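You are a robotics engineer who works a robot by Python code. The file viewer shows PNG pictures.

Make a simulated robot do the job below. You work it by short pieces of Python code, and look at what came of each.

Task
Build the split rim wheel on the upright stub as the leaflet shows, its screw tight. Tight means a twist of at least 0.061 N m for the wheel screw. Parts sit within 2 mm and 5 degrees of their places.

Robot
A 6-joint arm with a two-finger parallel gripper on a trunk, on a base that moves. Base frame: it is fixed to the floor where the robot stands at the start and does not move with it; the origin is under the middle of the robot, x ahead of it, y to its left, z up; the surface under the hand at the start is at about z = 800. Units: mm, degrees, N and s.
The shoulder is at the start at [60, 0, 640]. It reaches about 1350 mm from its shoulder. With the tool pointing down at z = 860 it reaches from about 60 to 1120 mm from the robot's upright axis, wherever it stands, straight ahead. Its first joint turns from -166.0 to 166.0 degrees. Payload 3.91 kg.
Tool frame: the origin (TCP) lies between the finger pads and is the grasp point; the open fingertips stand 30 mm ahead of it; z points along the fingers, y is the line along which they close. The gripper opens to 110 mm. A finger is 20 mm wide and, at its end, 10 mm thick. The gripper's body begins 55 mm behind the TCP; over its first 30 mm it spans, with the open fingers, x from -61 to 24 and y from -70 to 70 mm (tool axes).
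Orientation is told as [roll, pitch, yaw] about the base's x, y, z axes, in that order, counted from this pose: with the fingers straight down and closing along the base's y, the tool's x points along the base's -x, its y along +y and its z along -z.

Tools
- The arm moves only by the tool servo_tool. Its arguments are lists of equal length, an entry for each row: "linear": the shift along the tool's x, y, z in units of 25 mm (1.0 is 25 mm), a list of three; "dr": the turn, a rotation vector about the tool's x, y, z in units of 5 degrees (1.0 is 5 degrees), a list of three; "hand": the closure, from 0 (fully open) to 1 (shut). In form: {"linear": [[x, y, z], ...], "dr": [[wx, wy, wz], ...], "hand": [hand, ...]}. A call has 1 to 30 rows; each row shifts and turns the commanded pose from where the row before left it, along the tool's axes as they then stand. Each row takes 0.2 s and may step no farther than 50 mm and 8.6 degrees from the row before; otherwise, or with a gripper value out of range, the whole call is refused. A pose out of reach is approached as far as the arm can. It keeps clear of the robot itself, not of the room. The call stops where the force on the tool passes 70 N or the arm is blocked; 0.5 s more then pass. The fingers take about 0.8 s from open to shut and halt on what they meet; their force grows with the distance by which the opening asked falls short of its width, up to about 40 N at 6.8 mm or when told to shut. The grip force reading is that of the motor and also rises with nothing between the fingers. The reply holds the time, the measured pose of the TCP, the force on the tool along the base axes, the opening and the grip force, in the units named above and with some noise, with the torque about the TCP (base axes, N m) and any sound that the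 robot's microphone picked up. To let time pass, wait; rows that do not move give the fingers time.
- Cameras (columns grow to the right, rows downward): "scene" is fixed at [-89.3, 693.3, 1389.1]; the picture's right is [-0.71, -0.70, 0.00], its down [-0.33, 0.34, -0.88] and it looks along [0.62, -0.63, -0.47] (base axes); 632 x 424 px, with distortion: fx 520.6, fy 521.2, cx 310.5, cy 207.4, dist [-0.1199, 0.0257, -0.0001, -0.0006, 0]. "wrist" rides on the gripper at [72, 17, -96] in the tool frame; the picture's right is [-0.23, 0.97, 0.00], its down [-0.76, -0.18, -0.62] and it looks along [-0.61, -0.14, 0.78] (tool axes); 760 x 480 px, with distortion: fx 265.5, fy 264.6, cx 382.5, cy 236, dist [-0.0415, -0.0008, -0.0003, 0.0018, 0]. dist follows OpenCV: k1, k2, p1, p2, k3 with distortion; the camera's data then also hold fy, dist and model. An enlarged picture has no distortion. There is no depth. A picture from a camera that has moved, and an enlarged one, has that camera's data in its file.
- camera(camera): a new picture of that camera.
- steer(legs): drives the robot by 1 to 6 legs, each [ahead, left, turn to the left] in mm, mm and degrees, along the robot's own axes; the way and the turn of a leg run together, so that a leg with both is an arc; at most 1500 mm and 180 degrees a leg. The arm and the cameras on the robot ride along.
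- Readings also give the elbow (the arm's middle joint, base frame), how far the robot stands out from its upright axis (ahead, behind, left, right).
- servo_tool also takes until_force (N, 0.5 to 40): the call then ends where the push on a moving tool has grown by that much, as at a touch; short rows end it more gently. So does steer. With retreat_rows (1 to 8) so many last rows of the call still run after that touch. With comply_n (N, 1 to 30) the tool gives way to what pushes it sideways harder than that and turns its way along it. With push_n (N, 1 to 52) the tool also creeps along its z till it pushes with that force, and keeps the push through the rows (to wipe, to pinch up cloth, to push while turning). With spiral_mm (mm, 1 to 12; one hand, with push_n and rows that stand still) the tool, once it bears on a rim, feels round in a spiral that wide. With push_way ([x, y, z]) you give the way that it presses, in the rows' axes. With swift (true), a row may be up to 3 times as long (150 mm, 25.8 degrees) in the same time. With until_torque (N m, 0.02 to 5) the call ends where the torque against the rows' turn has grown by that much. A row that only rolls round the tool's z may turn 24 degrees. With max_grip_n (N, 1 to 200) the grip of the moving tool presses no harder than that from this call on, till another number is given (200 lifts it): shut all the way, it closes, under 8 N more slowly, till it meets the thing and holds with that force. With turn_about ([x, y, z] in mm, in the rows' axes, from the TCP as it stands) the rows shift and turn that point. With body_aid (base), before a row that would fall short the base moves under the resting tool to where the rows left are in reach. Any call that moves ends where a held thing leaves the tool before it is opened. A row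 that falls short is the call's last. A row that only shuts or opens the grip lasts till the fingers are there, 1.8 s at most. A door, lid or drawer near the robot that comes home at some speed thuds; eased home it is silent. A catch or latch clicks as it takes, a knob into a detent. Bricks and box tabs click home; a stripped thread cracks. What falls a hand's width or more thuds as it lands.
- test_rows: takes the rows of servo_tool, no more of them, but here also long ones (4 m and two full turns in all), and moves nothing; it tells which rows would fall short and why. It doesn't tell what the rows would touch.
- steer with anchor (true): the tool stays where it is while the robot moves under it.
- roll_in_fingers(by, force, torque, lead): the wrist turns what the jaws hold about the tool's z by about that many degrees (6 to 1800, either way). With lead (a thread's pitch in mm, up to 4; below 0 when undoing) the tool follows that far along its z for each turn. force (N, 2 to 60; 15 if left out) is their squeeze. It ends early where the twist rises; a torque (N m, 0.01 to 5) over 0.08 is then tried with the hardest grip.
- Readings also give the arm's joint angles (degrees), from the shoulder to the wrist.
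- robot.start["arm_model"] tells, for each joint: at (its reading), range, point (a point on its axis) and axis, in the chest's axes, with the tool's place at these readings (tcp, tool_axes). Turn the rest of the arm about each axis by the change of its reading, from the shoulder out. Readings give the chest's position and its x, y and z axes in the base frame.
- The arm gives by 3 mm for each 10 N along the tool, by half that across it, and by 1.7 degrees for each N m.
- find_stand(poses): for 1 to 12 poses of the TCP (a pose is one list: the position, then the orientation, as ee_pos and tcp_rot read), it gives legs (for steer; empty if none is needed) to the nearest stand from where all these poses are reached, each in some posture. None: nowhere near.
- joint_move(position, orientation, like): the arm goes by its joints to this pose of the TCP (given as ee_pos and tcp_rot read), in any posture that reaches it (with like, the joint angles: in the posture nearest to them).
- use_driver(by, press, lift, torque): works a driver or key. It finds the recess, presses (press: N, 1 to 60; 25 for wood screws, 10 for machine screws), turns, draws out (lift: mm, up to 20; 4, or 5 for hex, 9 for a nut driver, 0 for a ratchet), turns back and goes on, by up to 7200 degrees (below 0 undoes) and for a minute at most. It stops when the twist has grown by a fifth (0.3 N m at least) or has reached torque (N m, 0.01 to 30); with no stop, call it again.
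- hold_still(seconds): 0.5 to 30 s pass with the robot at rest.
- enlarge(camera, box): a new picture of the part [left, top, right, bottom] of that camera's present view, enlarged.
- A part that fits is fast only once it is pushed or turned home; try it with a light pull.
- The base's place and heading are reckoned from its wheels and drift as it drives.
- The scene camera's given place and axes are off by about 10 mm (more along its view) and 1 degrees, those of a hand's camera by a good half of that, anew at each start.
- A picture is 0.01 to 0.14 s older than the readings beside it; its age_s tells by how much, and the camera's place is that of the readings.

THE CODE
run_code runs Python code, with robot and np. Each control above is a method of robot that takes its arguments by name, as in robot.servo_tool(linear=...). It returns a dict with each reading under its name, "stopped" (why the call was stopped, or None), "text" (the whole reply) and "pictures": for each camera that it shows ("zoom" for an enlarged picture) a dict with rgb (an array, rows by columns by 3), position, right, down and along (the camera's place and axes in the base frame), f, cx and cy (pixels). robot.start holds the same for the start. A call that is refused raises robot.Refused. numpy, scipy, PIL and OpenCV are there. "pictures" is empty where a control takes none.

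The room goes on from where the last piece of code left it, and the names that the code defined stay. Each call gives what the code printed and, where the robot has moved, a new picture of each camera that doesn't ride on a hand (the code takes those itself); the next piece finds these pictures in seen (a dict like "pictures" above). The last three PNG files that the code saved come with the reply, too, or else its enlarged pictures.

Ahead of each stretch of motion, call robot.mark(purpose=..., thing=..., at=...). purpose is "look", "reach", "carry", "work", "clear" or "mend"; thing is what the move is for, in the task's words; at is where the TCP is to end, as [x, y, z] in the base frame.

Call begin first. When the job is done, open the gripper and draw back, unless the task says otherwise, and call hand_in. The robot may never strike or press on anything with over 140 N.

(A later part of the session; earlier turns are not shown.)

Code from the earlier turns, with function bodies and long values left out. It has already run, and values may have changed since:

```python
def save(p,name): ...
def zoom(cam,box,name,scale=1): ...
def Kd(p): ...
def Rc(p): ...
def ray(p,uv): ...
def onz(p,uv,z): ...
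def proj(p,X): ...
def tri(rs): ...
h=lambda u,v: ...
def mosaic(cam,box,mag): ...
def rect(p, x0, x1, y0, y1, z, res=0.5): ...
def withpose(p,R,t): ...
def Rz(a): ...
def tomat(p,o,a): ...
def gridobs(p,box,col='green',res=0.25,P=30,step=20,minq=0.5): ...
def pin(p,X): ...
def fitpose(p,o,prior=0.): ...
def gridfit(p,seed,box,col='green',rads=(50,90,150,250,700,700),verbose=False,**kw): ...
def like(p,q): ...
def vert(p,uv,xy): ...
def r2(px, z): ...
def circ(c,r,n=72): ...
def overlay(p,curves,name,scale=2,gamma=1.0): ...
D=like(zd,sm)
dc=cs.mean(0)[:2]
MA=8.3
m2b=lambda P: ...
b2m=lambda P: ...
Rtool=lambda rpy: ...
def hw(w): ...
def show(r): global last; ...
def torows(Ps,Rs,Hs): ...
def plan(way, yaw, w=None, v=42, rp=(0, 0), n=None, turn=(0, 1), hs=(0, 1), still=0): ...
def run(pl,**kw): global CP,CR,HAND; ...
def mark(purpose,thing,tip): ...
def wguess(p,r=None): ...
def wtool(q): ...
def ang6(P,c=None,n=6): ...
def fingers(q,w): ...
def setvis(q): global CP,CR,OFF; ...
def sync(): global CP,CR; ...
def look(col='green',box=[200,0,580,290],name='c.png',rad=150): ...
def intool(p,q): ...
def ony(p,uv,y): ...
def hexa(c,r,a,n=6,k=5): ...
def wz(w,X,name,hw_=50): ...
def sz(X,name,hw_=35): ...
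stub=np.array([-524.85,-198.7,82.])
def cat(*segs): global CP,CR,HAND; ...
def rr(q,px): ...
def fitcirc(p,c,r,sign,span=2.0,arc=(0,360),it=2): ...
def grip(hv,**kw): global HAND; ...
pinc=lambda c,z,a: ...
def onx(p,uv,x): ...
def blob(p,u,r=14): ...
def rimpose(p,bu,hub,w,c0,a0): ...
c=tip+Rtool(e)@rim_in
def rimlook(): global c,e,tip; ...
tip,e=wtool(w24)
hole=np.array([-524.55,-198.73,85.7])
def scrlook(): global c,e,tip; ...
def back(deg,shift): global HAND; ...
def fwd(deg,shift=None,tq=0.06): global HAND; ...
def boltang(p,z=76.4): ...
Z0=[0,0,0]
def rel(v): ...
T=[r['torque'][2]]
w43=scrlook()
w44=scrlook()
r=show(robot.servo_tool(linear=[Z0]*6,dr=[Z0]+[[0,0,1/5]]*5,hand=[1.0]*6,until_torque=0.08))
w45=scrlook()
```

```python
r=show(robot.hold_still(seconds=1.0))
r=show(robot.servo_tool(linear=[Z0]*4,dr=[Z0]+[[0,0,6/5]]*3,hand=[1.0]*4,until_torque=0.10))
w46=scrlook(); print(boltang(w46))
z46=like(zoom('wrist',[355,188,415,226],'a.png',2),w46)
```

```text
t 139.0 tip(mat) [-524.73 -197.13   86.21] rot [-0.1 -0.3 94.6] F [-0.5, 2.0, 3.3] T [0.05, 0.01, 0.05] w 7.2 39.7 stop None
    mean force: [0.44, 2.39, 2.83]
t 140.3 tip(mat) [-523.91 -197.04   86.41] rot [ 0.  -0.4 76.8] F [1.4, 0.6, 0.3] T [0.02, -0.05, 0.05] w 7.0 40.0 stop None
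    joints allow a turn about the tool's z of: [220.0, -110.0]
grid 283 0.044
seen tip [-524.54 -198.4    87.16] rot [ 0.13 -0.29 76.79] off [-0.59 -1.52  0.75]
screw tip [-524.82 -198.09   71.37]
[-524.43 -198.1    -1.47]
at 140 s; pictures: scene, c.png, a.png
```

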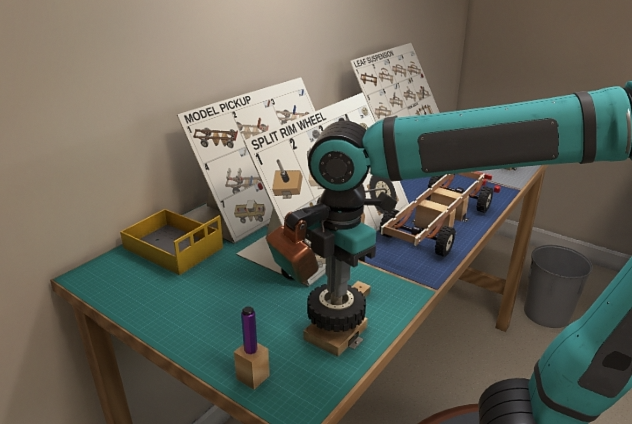

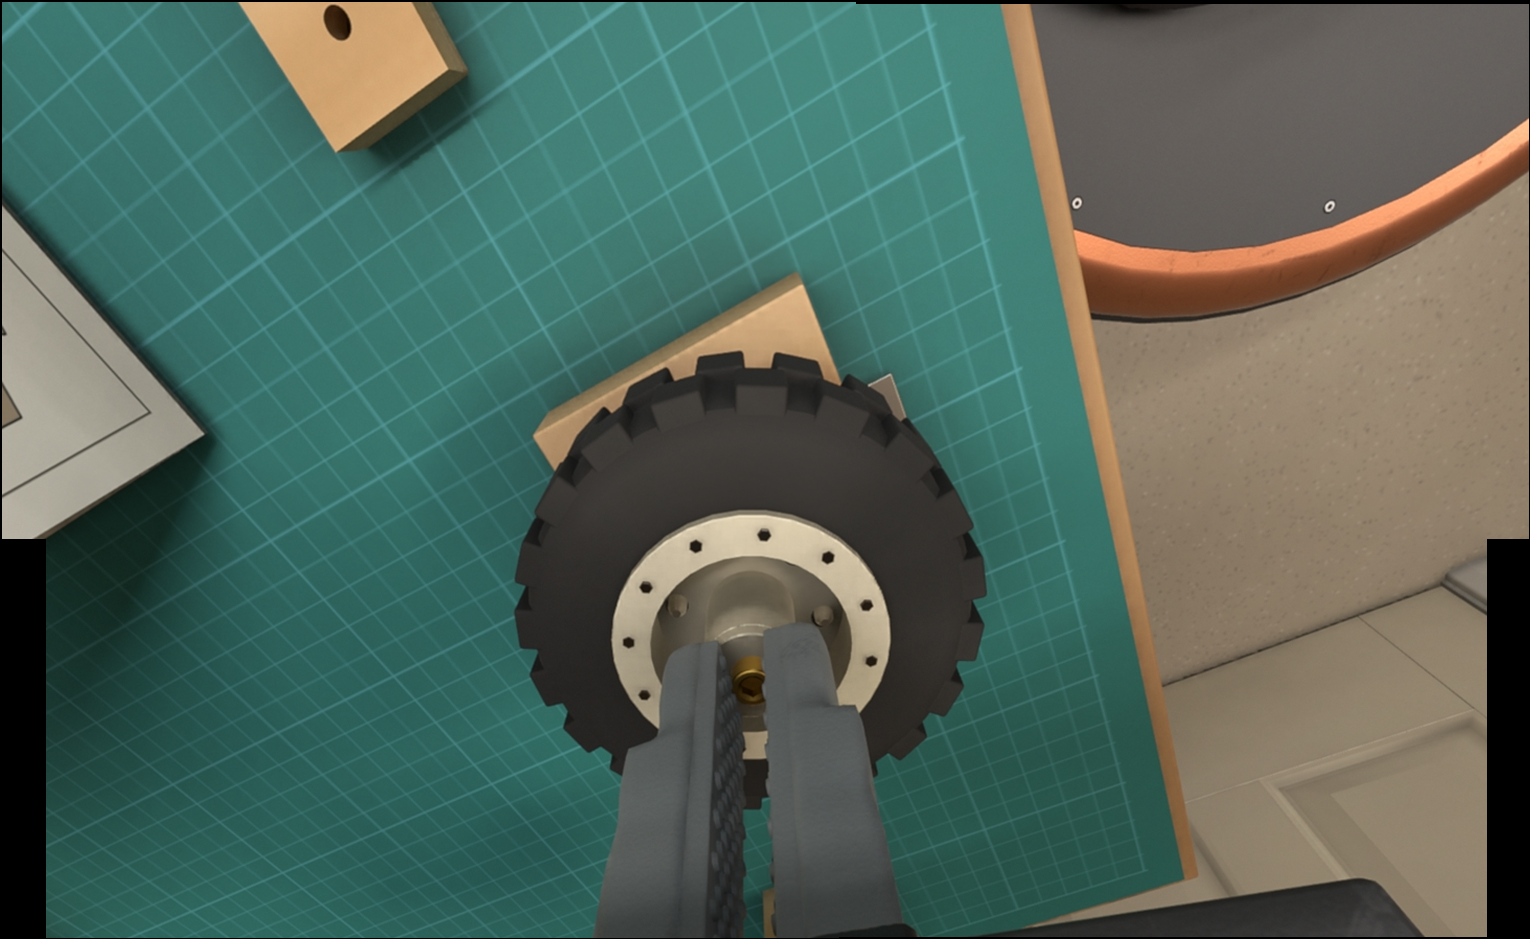

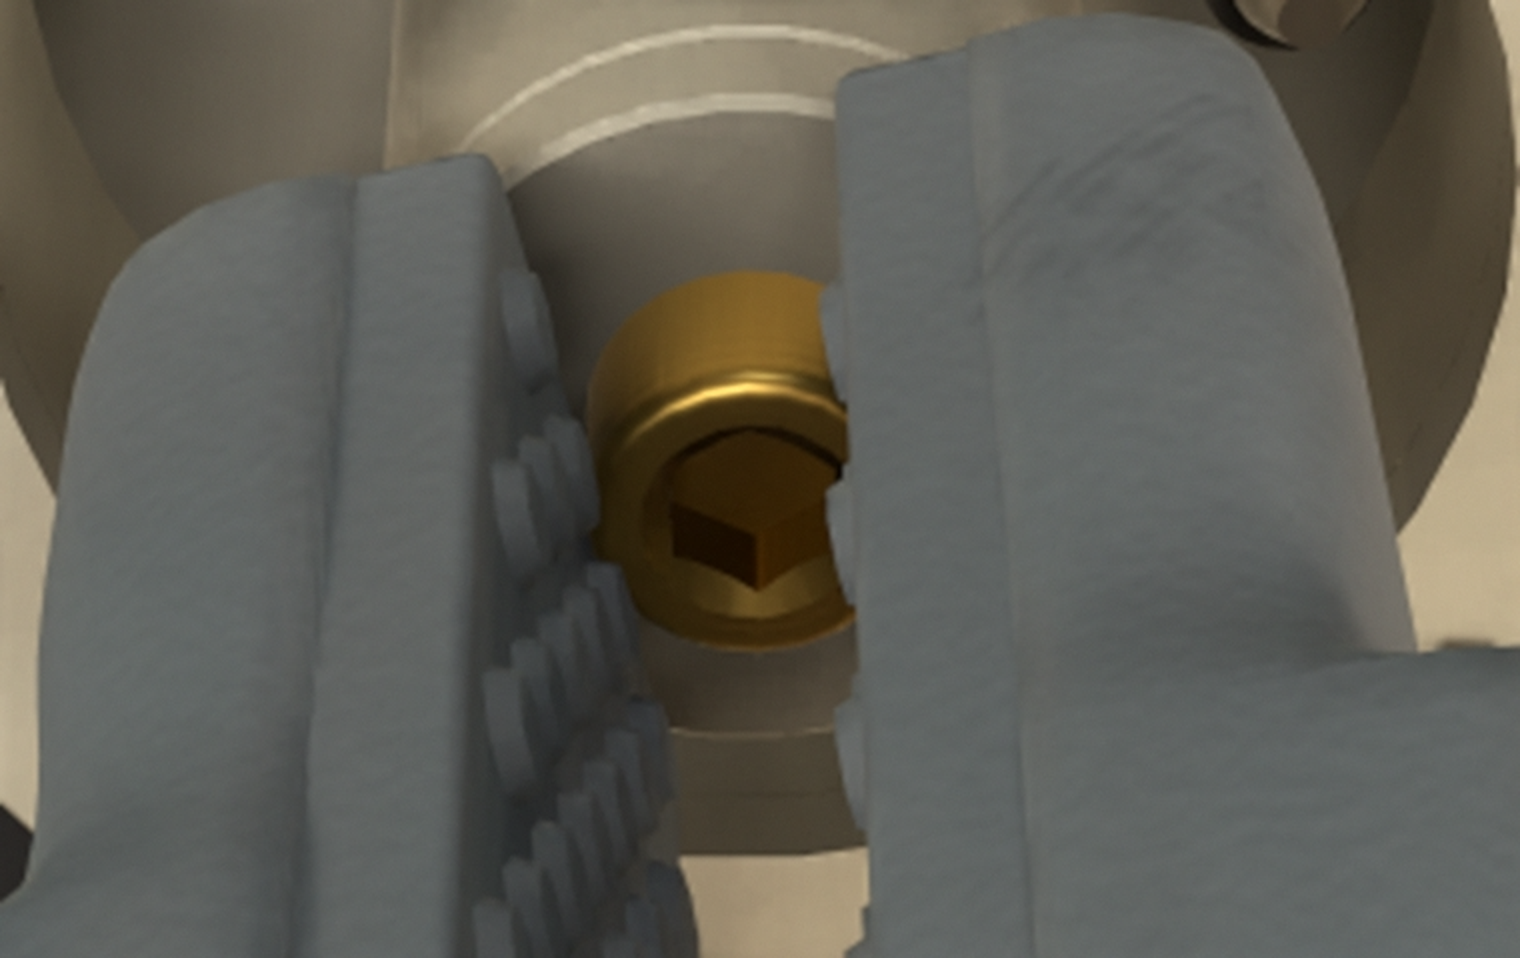

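```python
mark('clear','wheel screw',tip+[0,0,2])
r=show(robot.servo_tool(linear=[Z0],dr=[Z0],hand=[hw(24)])); HAND=hw(24)
mark('reach','hex driver',(dc[0],dc[1],82))
pl=plan([(tip[0],tip[1],158),(dc[0],dc[1]-3,165),(dc[0],dc[1],139)],67.5,w=36,v=36,hs=(.1,.5))
print(np.array([b2m(p)-[0,0,30] for p in pl[0]]))
run(pl)
w47=look('green',box=[160,0,620,290]); tip,e=wtool(w47)
z47=wz(w47,[*dc,110],'a.png',60)
s47=sz(hole+[0,0,2],'b.png',14)
```

```text
t 140.8 tip(mat) [-525.09 -196.77   87.21] rot [ 0.1 -0.4 76.3] F [0.6, -0.1, 0.0] T [0.02, 0.02, -0.04] w 23.9 0.1 stop None
    mean force: [0.8, -0.05, -0.13]
    joints allow a turn about the tool's z of: [220.0, -110.0]
[[-524.48 -198.44   92.36]
 [-523.96 -196.58  107.8 ]
 [-521.2  -186.98  131.59]
 [-514.66 -164.3   151.4 ]
 [-506.38 -135.66  160.06]
 [-497.74 -105.8   161.9 ]
 [-489.18  -75.89  160.46]
 [-482.43  -51.73  154.16]
 [-479.59  -40.7   143.98]
 [-479.36  -39.32  139.  ]]
t 144.1 tip(mat) [-475.46  -39.49  139.71] rot [ 0.1  0.2 67.2] F [0.8, -0.1, -0.2] T [0.05, -0.02, 0.01] w 35.8 0.1 stop None
    joints allow a turn about the tool's z of: [200.0, -140.0]
grid 400 0.06
seen tip [-478.1   -40.7   139.76] rot [ 0.24  0.25 67.25] off [-2.47 -1.14  0.05]
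at 144 s; pictures: scene, c.png, a.png, b.png
```

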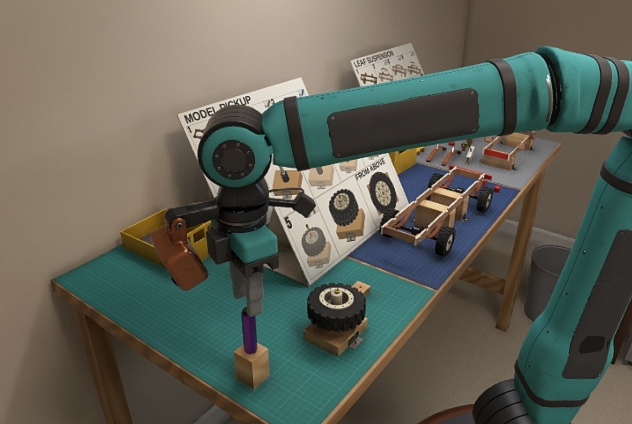

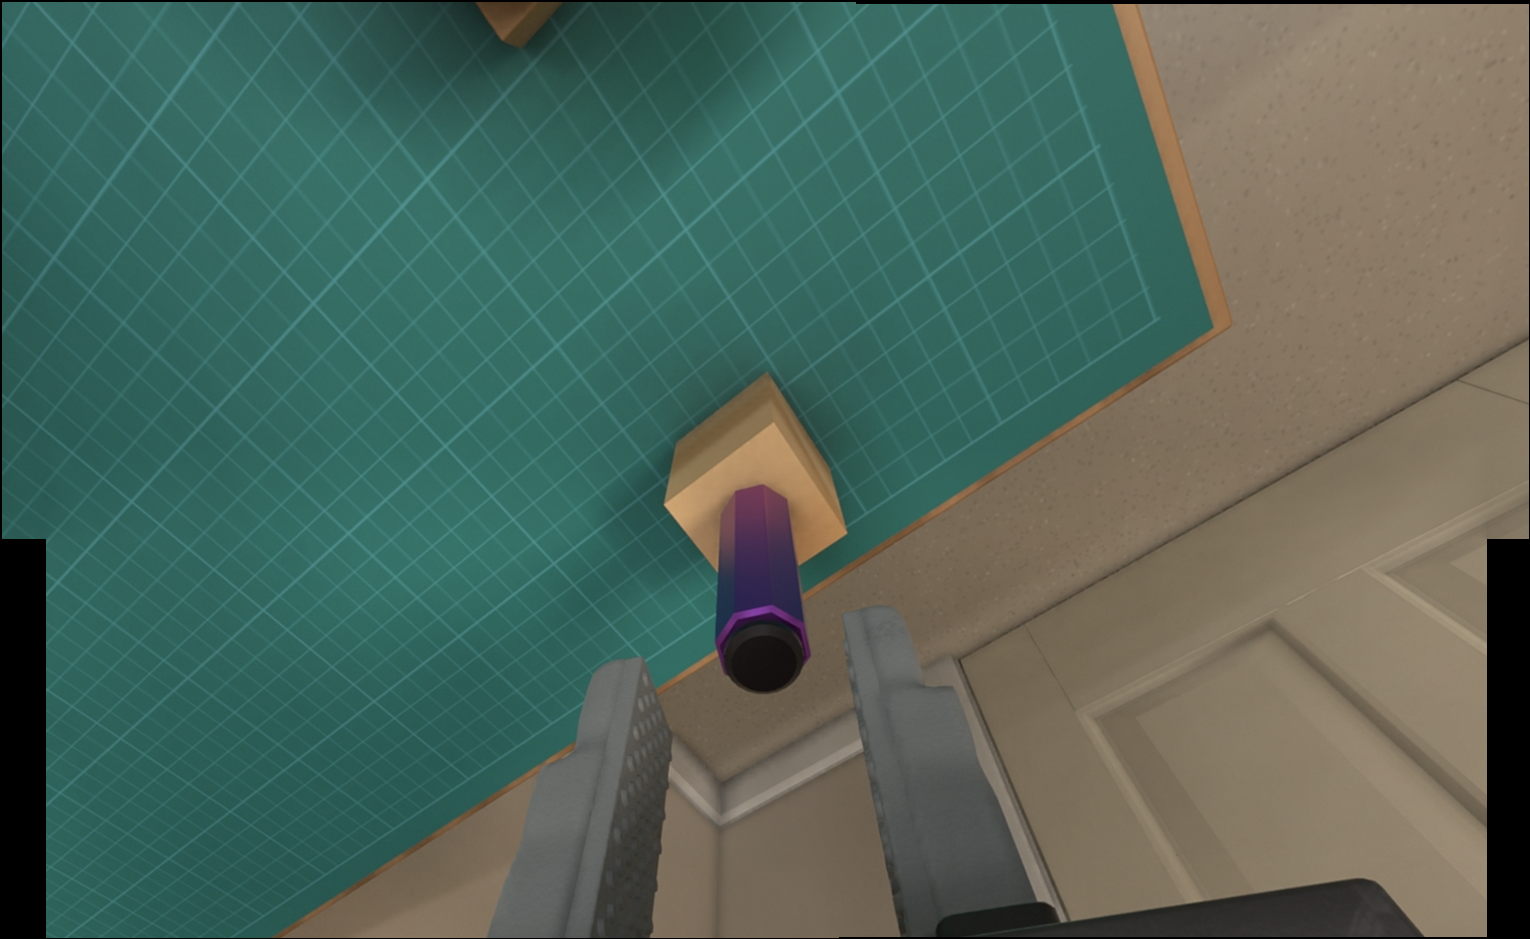

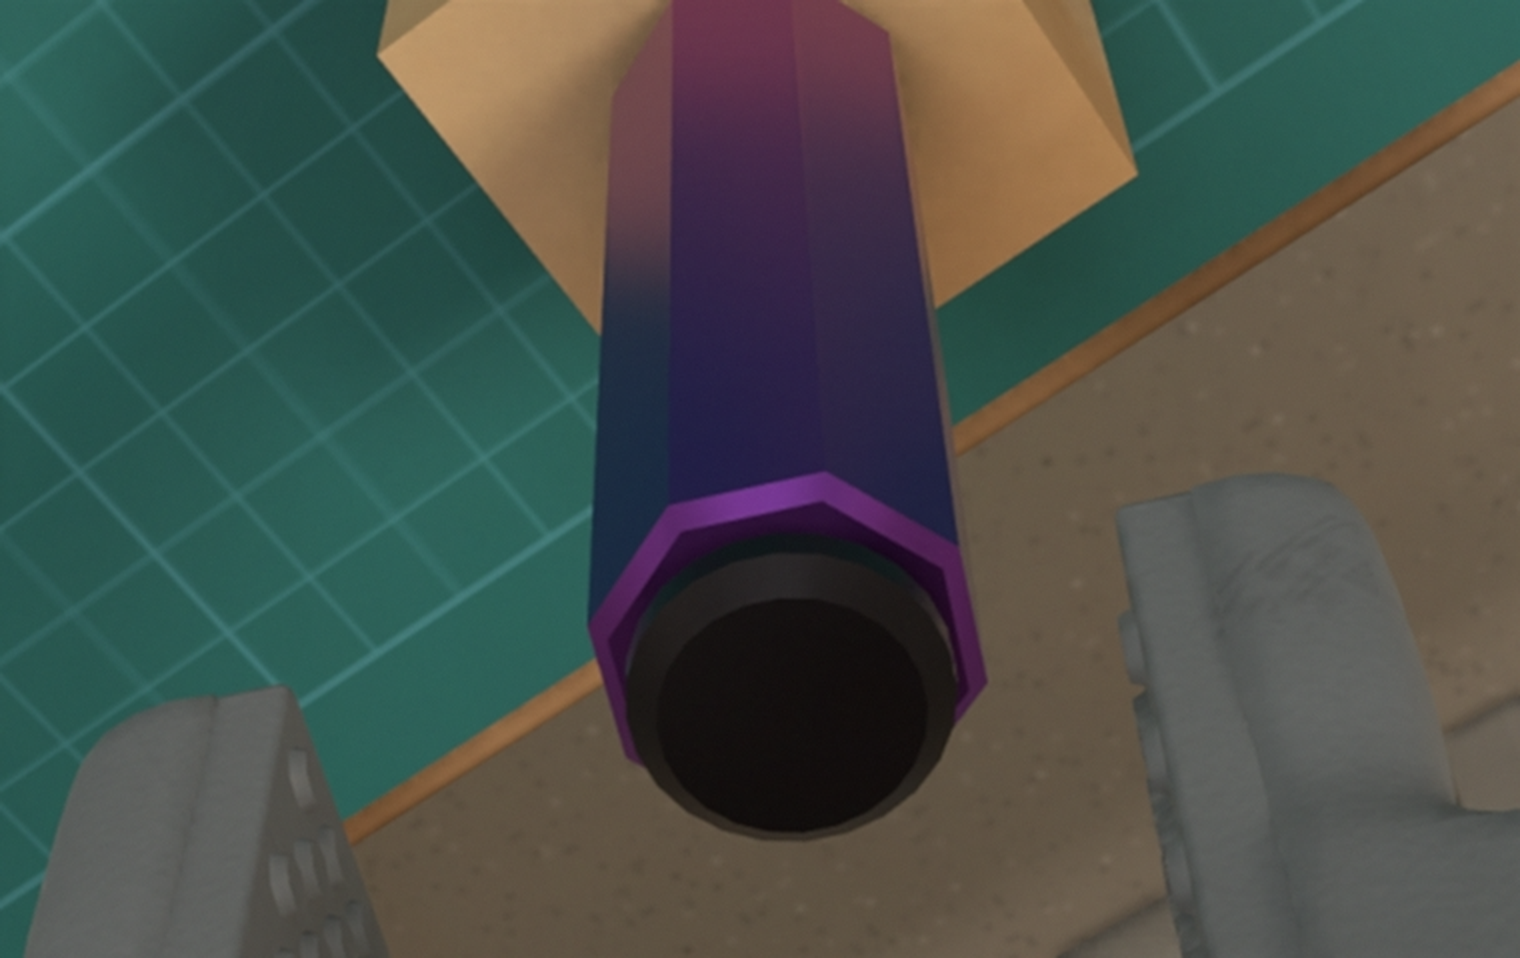

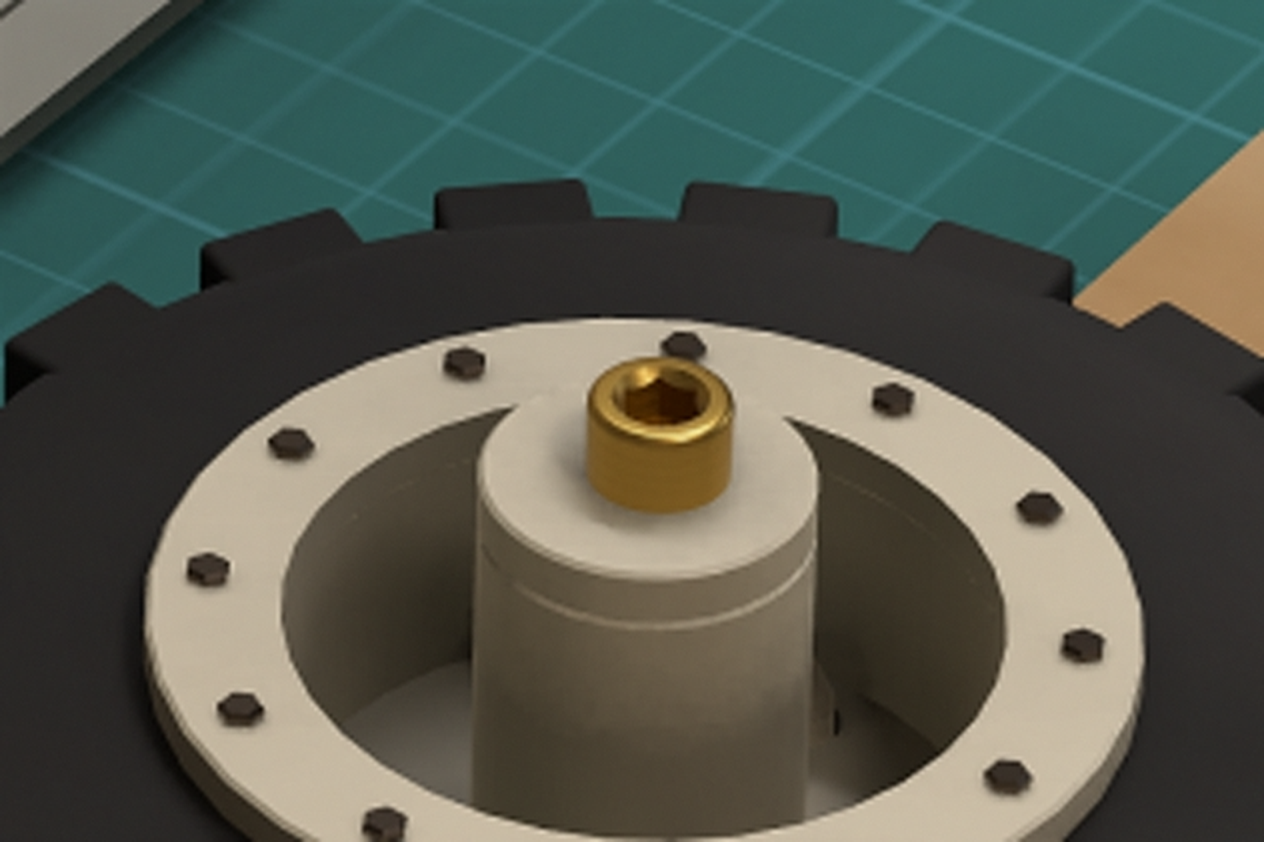

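```python
dtop,e_=tri([ray(D,h(605,107)),ray(z47,h(792,715))]); print(dtop,e_)
P=np.array([onz(z47,h(*u),125.7) for u in ((668,506),(826,471),(959,548),(988,682),(588,629),(626,755))]); print(ang6(P,dtop,8))
bl=np.array([onz(z47,h(*u),55.2) for u in ((378,54),(1138,175))]); print(bl,bl.mean(0))
dc=dtop[:2]; tt=tip[:2]+0.7*(dc-tip[:2])
run(plan([(*tt,130),(*tt,82)],67.4,w=28,v=16,rp=(0.1,0.15)))
w48=look('green',box=[160,0,620,290]); tip,e=wtool(w48)
```

```text
[-479.91  -38.84  132.95] [np.float64(0.07032840616921718), np.float64(0.07032840616929507)]
(array([-479.91,  -38.84,  132.95]), np.float64(9.82464353227563), np.float64(0.3803376023919022))
[[-461.61  -56.55   55.2 ]
 [-497.67  -20.28   55.2 ]] [-479.64  -38.42   55.2 ]
t 146.0 tip(mat) [-477.3   -38.21   79.71] rot [ 0.1 -0.2 67.3] F [0.0, -1.1, 1.2] T [0.02, 0.02, -0.03] w 28.8 0.0 stop None
    joints allow a turn about the tool's z of: [200.0, -140.0]
grid 320 0.059
seen tip [-478.67  -39.31   80.6 ] rot [ 0.06 -0.01 67.27] off [-1.35 -1.12  0.89]
at 146 s; pictures: scene, c.png
```

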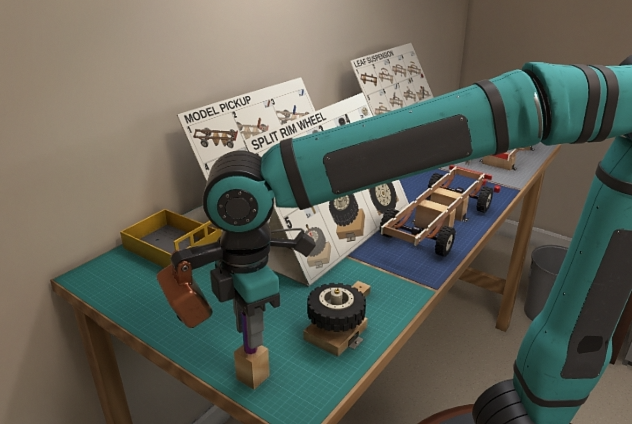

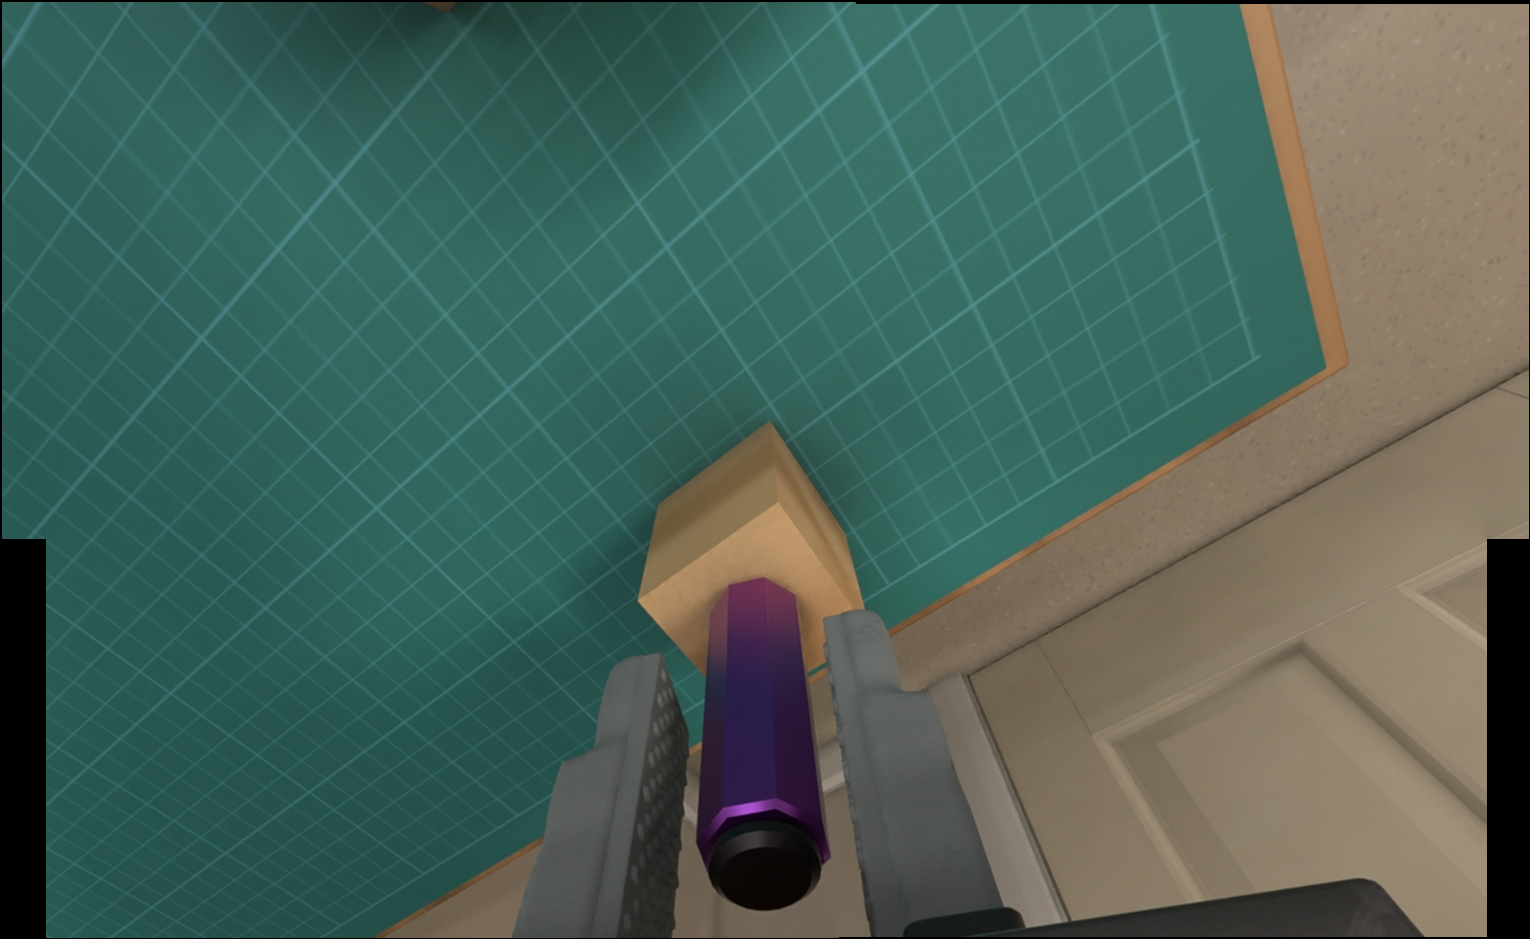

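```python
r=show(robot.servo_tool(linear=[rel([-.6,.35,0]),Z0],dr=[Z0]*2,hand=[HAND,1.0],max_grip_n=200)); HAND=1.0
w49=look('green',box=[160,0,620,290]); tip,e=wtool(w49); tipD,eD=tip.copy(),e.copy()
mark('carry','hex driver',(stub[0],stub[1],172))
run(plan([tip+[0,0,68]],e[2],v=14,rp=(e[0],e[1])))
w50=look('green',box=[160,0,620,290]); tip,e=wtool(w50)
z50=wz(w50,tip-[0,0,60],'a.png',40)
s50=sz(tip-[0,0,60],'b.png',40)
```

```text
t 146.7 tip(mat) [-477.72  -37.64   79.41] rot [ 0.2 -0.2 67.3] F [0.4, 0.4, 0.2] T [-0.03, 0.0, 0.01] w 17.8 40.4 stop None
    joints allow a turn about the tool's z of: [200.0, -140.0]
grid 323 0.06
seen tip [-479.14  -38.79   80.27] rot [ 0.08  0.03 67.27] off [-1.37 -1.15  0.86]
t 148.7 tip(mat) [-477.81  -36.92  147.41] rot [ 0.2 -0.2 67.3] F [0.2, -0.6, -0.5] T [0.0, -0.03, -0.02] w 17.8 40.4 stop None
    joints allow a turn about the tool's z of: [200.0, -140.0]
grid 399 0.06
seen tip [-479.42  -38.08  148.33] rot [ 0.09 -0.   67.27] off [-1.56 -1.18  0.92]
at 149 s; pictures: scene, c.png, a.png, b.png
```

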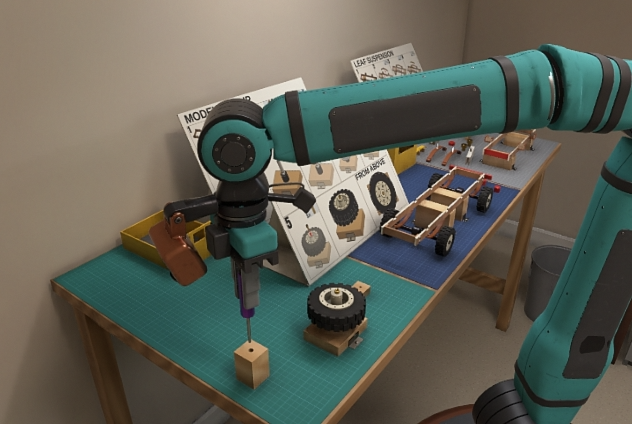

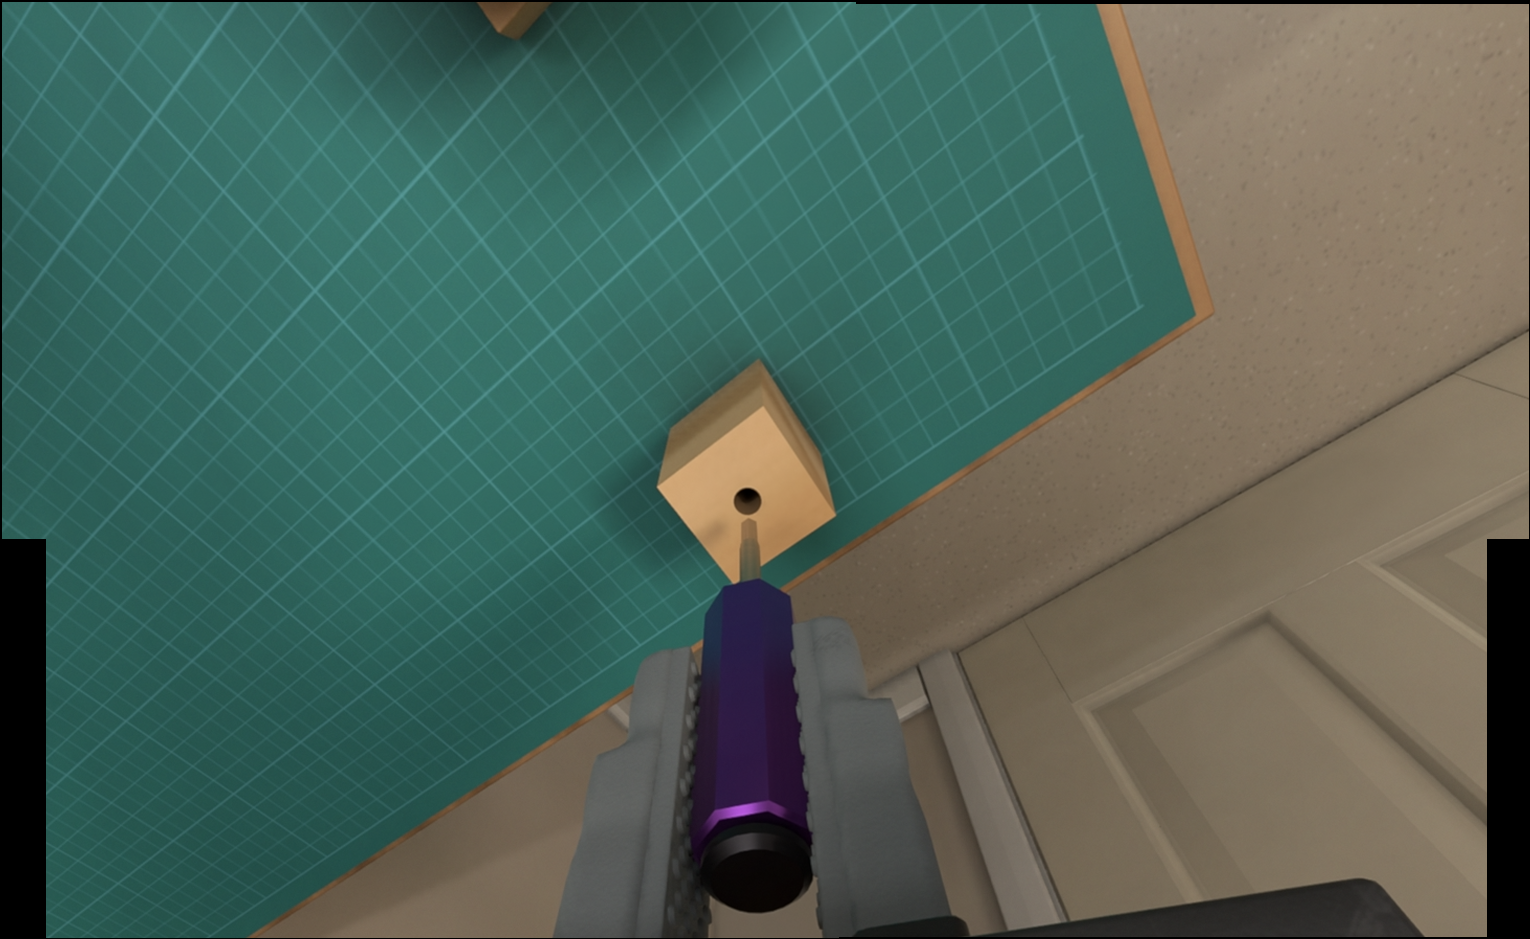

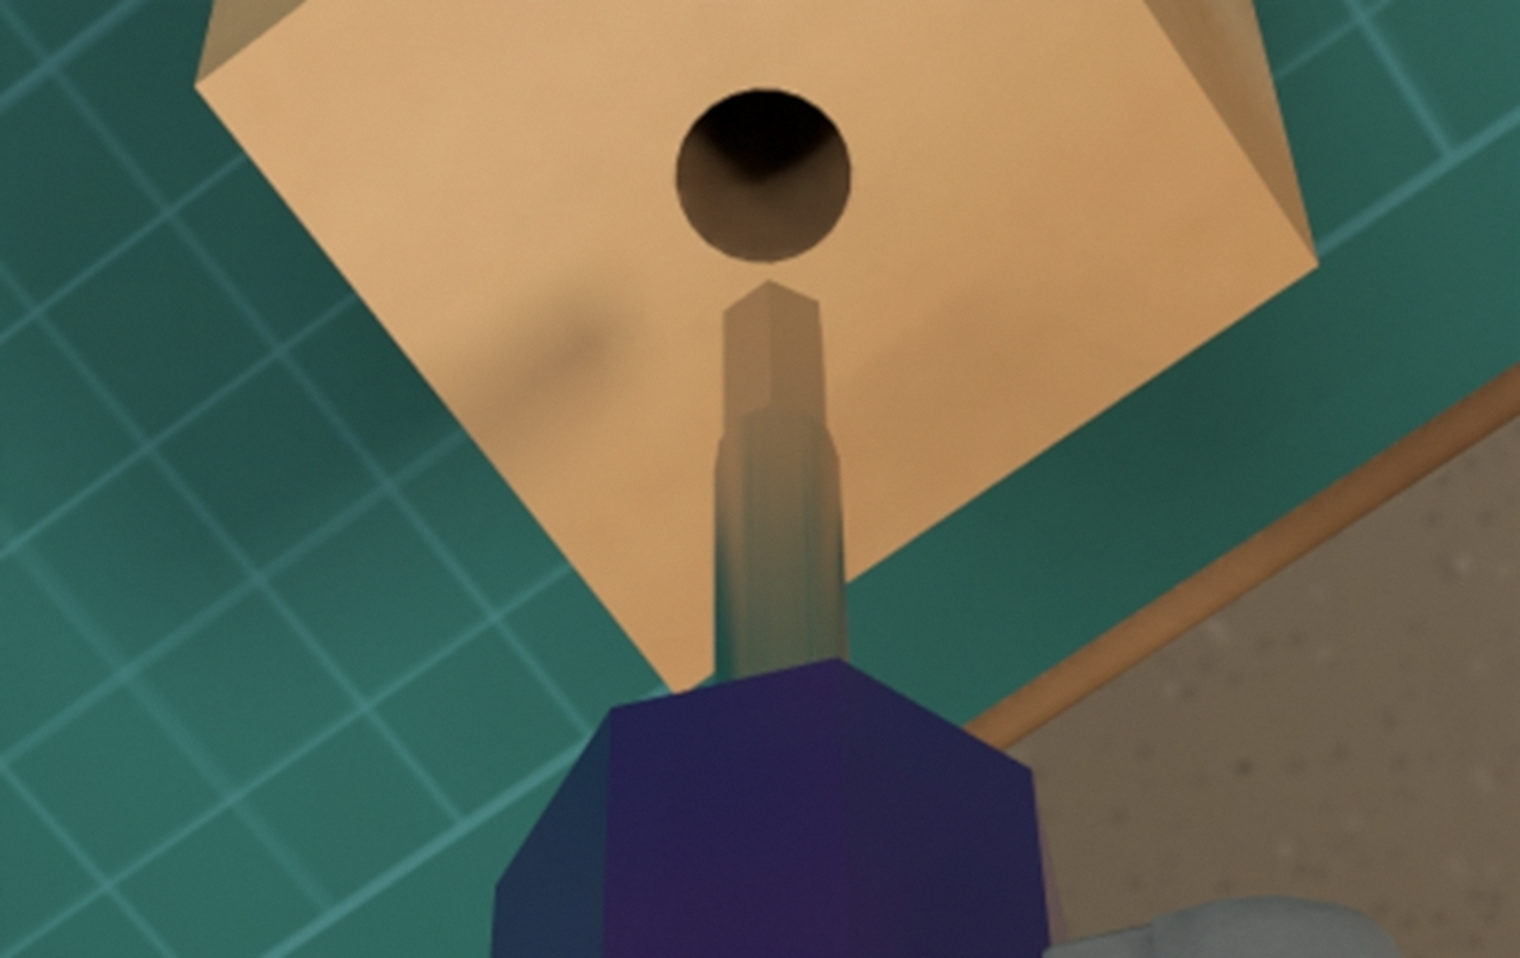

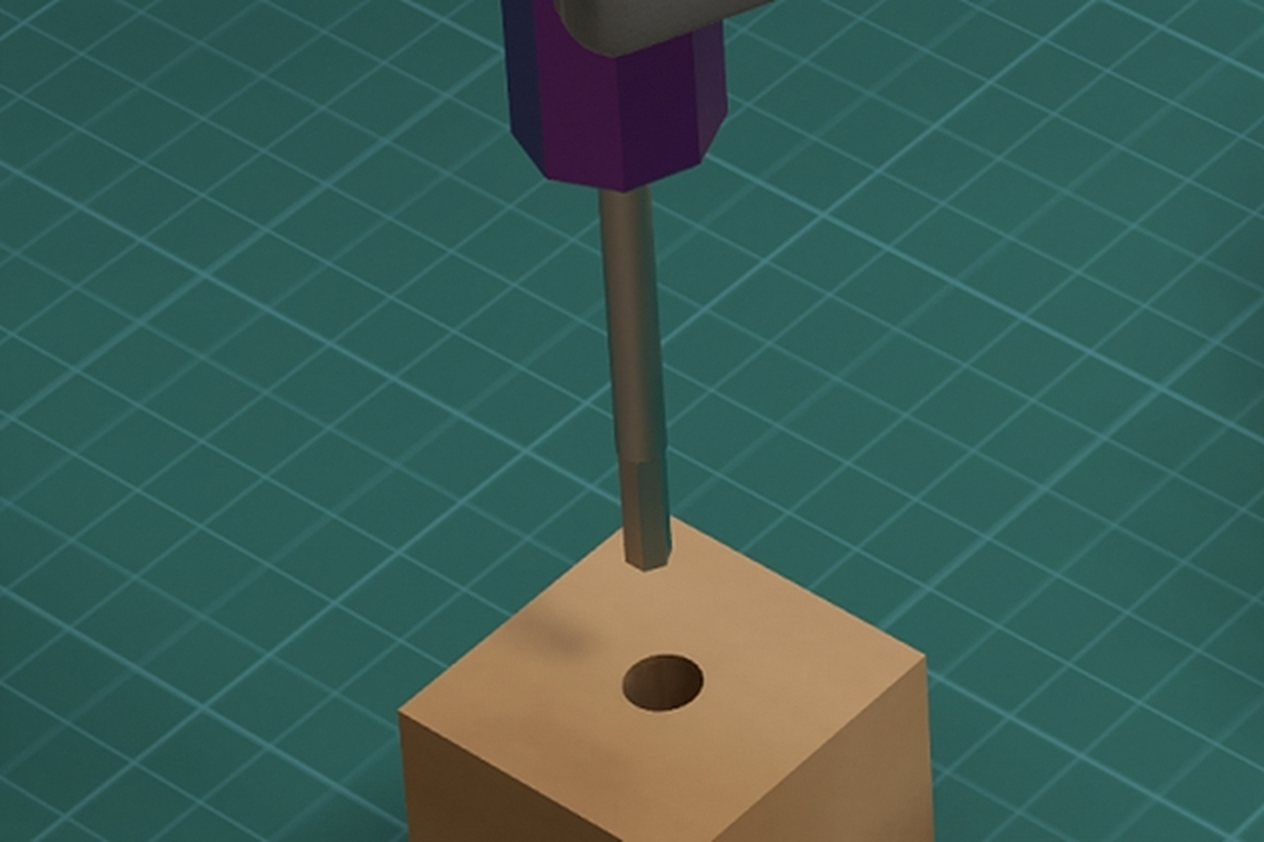

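```python
bt,e_=tri([ray(s50,h(649,555.5)),ray(z50,h(774,334))]); print('bit',bt,bt-tip,e_)
Pw=np.array([onz(z50,h(*u),bt[2]) for u in ((769,279),(724,312),(819,301))]); Ps=np.array([onz(s50,h(*u),bt[2]) for u in ((626,562),(645,572),(667,566),(672,549))])
aw=ang6(Pw,onz(z50,h(774,334),bt[2])); as_=ang6(Ps,onz(s50,h(649,555.5),bt[2])); print(aw,as_)
bh,e_=tri([ray(s50,h(663,683)),ray(z50,h(763.5,175.5))]); print('block hole',bh,e_,fitcirc(z50,bh,3.8,1,span=1))
sk=onz(z46,h(756,521),90.7); P=np.array([onz(z46,h(*u),90.1) for u in ((674,553),(758,590))]); print('socket',sk,ang6(P,sk)); d=P[1]-P[0]; print(np.degrees(np.arctan2(d[1],d[0]))%60)
bit_in=Rtool(e).T@(bt-tip)
```

```text
bit [-479.8   -38.02   72.6 ] [ -0.38   0.06 -75.73] [np.float64(0.13987015471154046), np.float64(0.1398701547114657)]
(array([-479.67,  -37.94,   72.6 ]), np.float64(2.3565974461625534), np.float64(0.1482087835092845)) (array([-479.96,  -38.04,   72.6 ]), np.float64(2.3088319381601377), np.float64(0.11188293925157373))
block hole [-479.91  -38.74   56.02] [np.float64(0.07819101781778483), np.float64(0.07819101781786804)] (array([-479.78,  -38.65,   56.02]), np.float64(3.88), 0.02)
socket [-524.83 -198.59   90.7 ] (array([-524.83, -198.59,   90.7 ]), np.float64(2.41167293429117), np.float64(6.253316264254622))
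5.772993565475517
at 149 s; pictures: none, as the robot has not moved
```

```python
sk=np.array([-524.85,-198.7,90.7]); t5=sk-Rtool([0,0,73.2])@bit_in; print(t5)
run(plan([(tip[0]-3,tip[1]-10,186),(t5[0],t5[1],192),(t5[0],t5[1],t5[2]+6)],73.2,v=36))
OFF=Rz(MA)@np.array([-0.5,-1.2,0.8])
def bitlook():
    global tip,e,c
    w=look('green',box=[160,0,620,290]); tip,e=wtool(w); c=tip+Rtool(e)@bit_in; print('bit',c); return w
w51=bitlook()
z51=wz(w51,sk+[0,0,3],'a.png',25); s51=sz(sk+[0,0,3],'b.png',14)
```

```text
[-524.57 -198.68  166.43]
t 151.4 tip(mat) [-527.01 -198.21  173.71] rot [-0.1  0.1 73.3] F [0.1, 0.8, -0.7] T [-0.02, -0.02, -0.03] w 17.8 40.4 stop None
    joints allow a turn about the tool's z of: [220.0, -120.0]
grid 315 0.041
seen tip [-525.79 -198.99  173.95] rot [-0.04  0.13 73.32] off [ 1.22 -0.71  0.24]
bit [-526.06 -199.18   98.22]
at 151 s; pictures: scene, c.png, a.png, b.png
```

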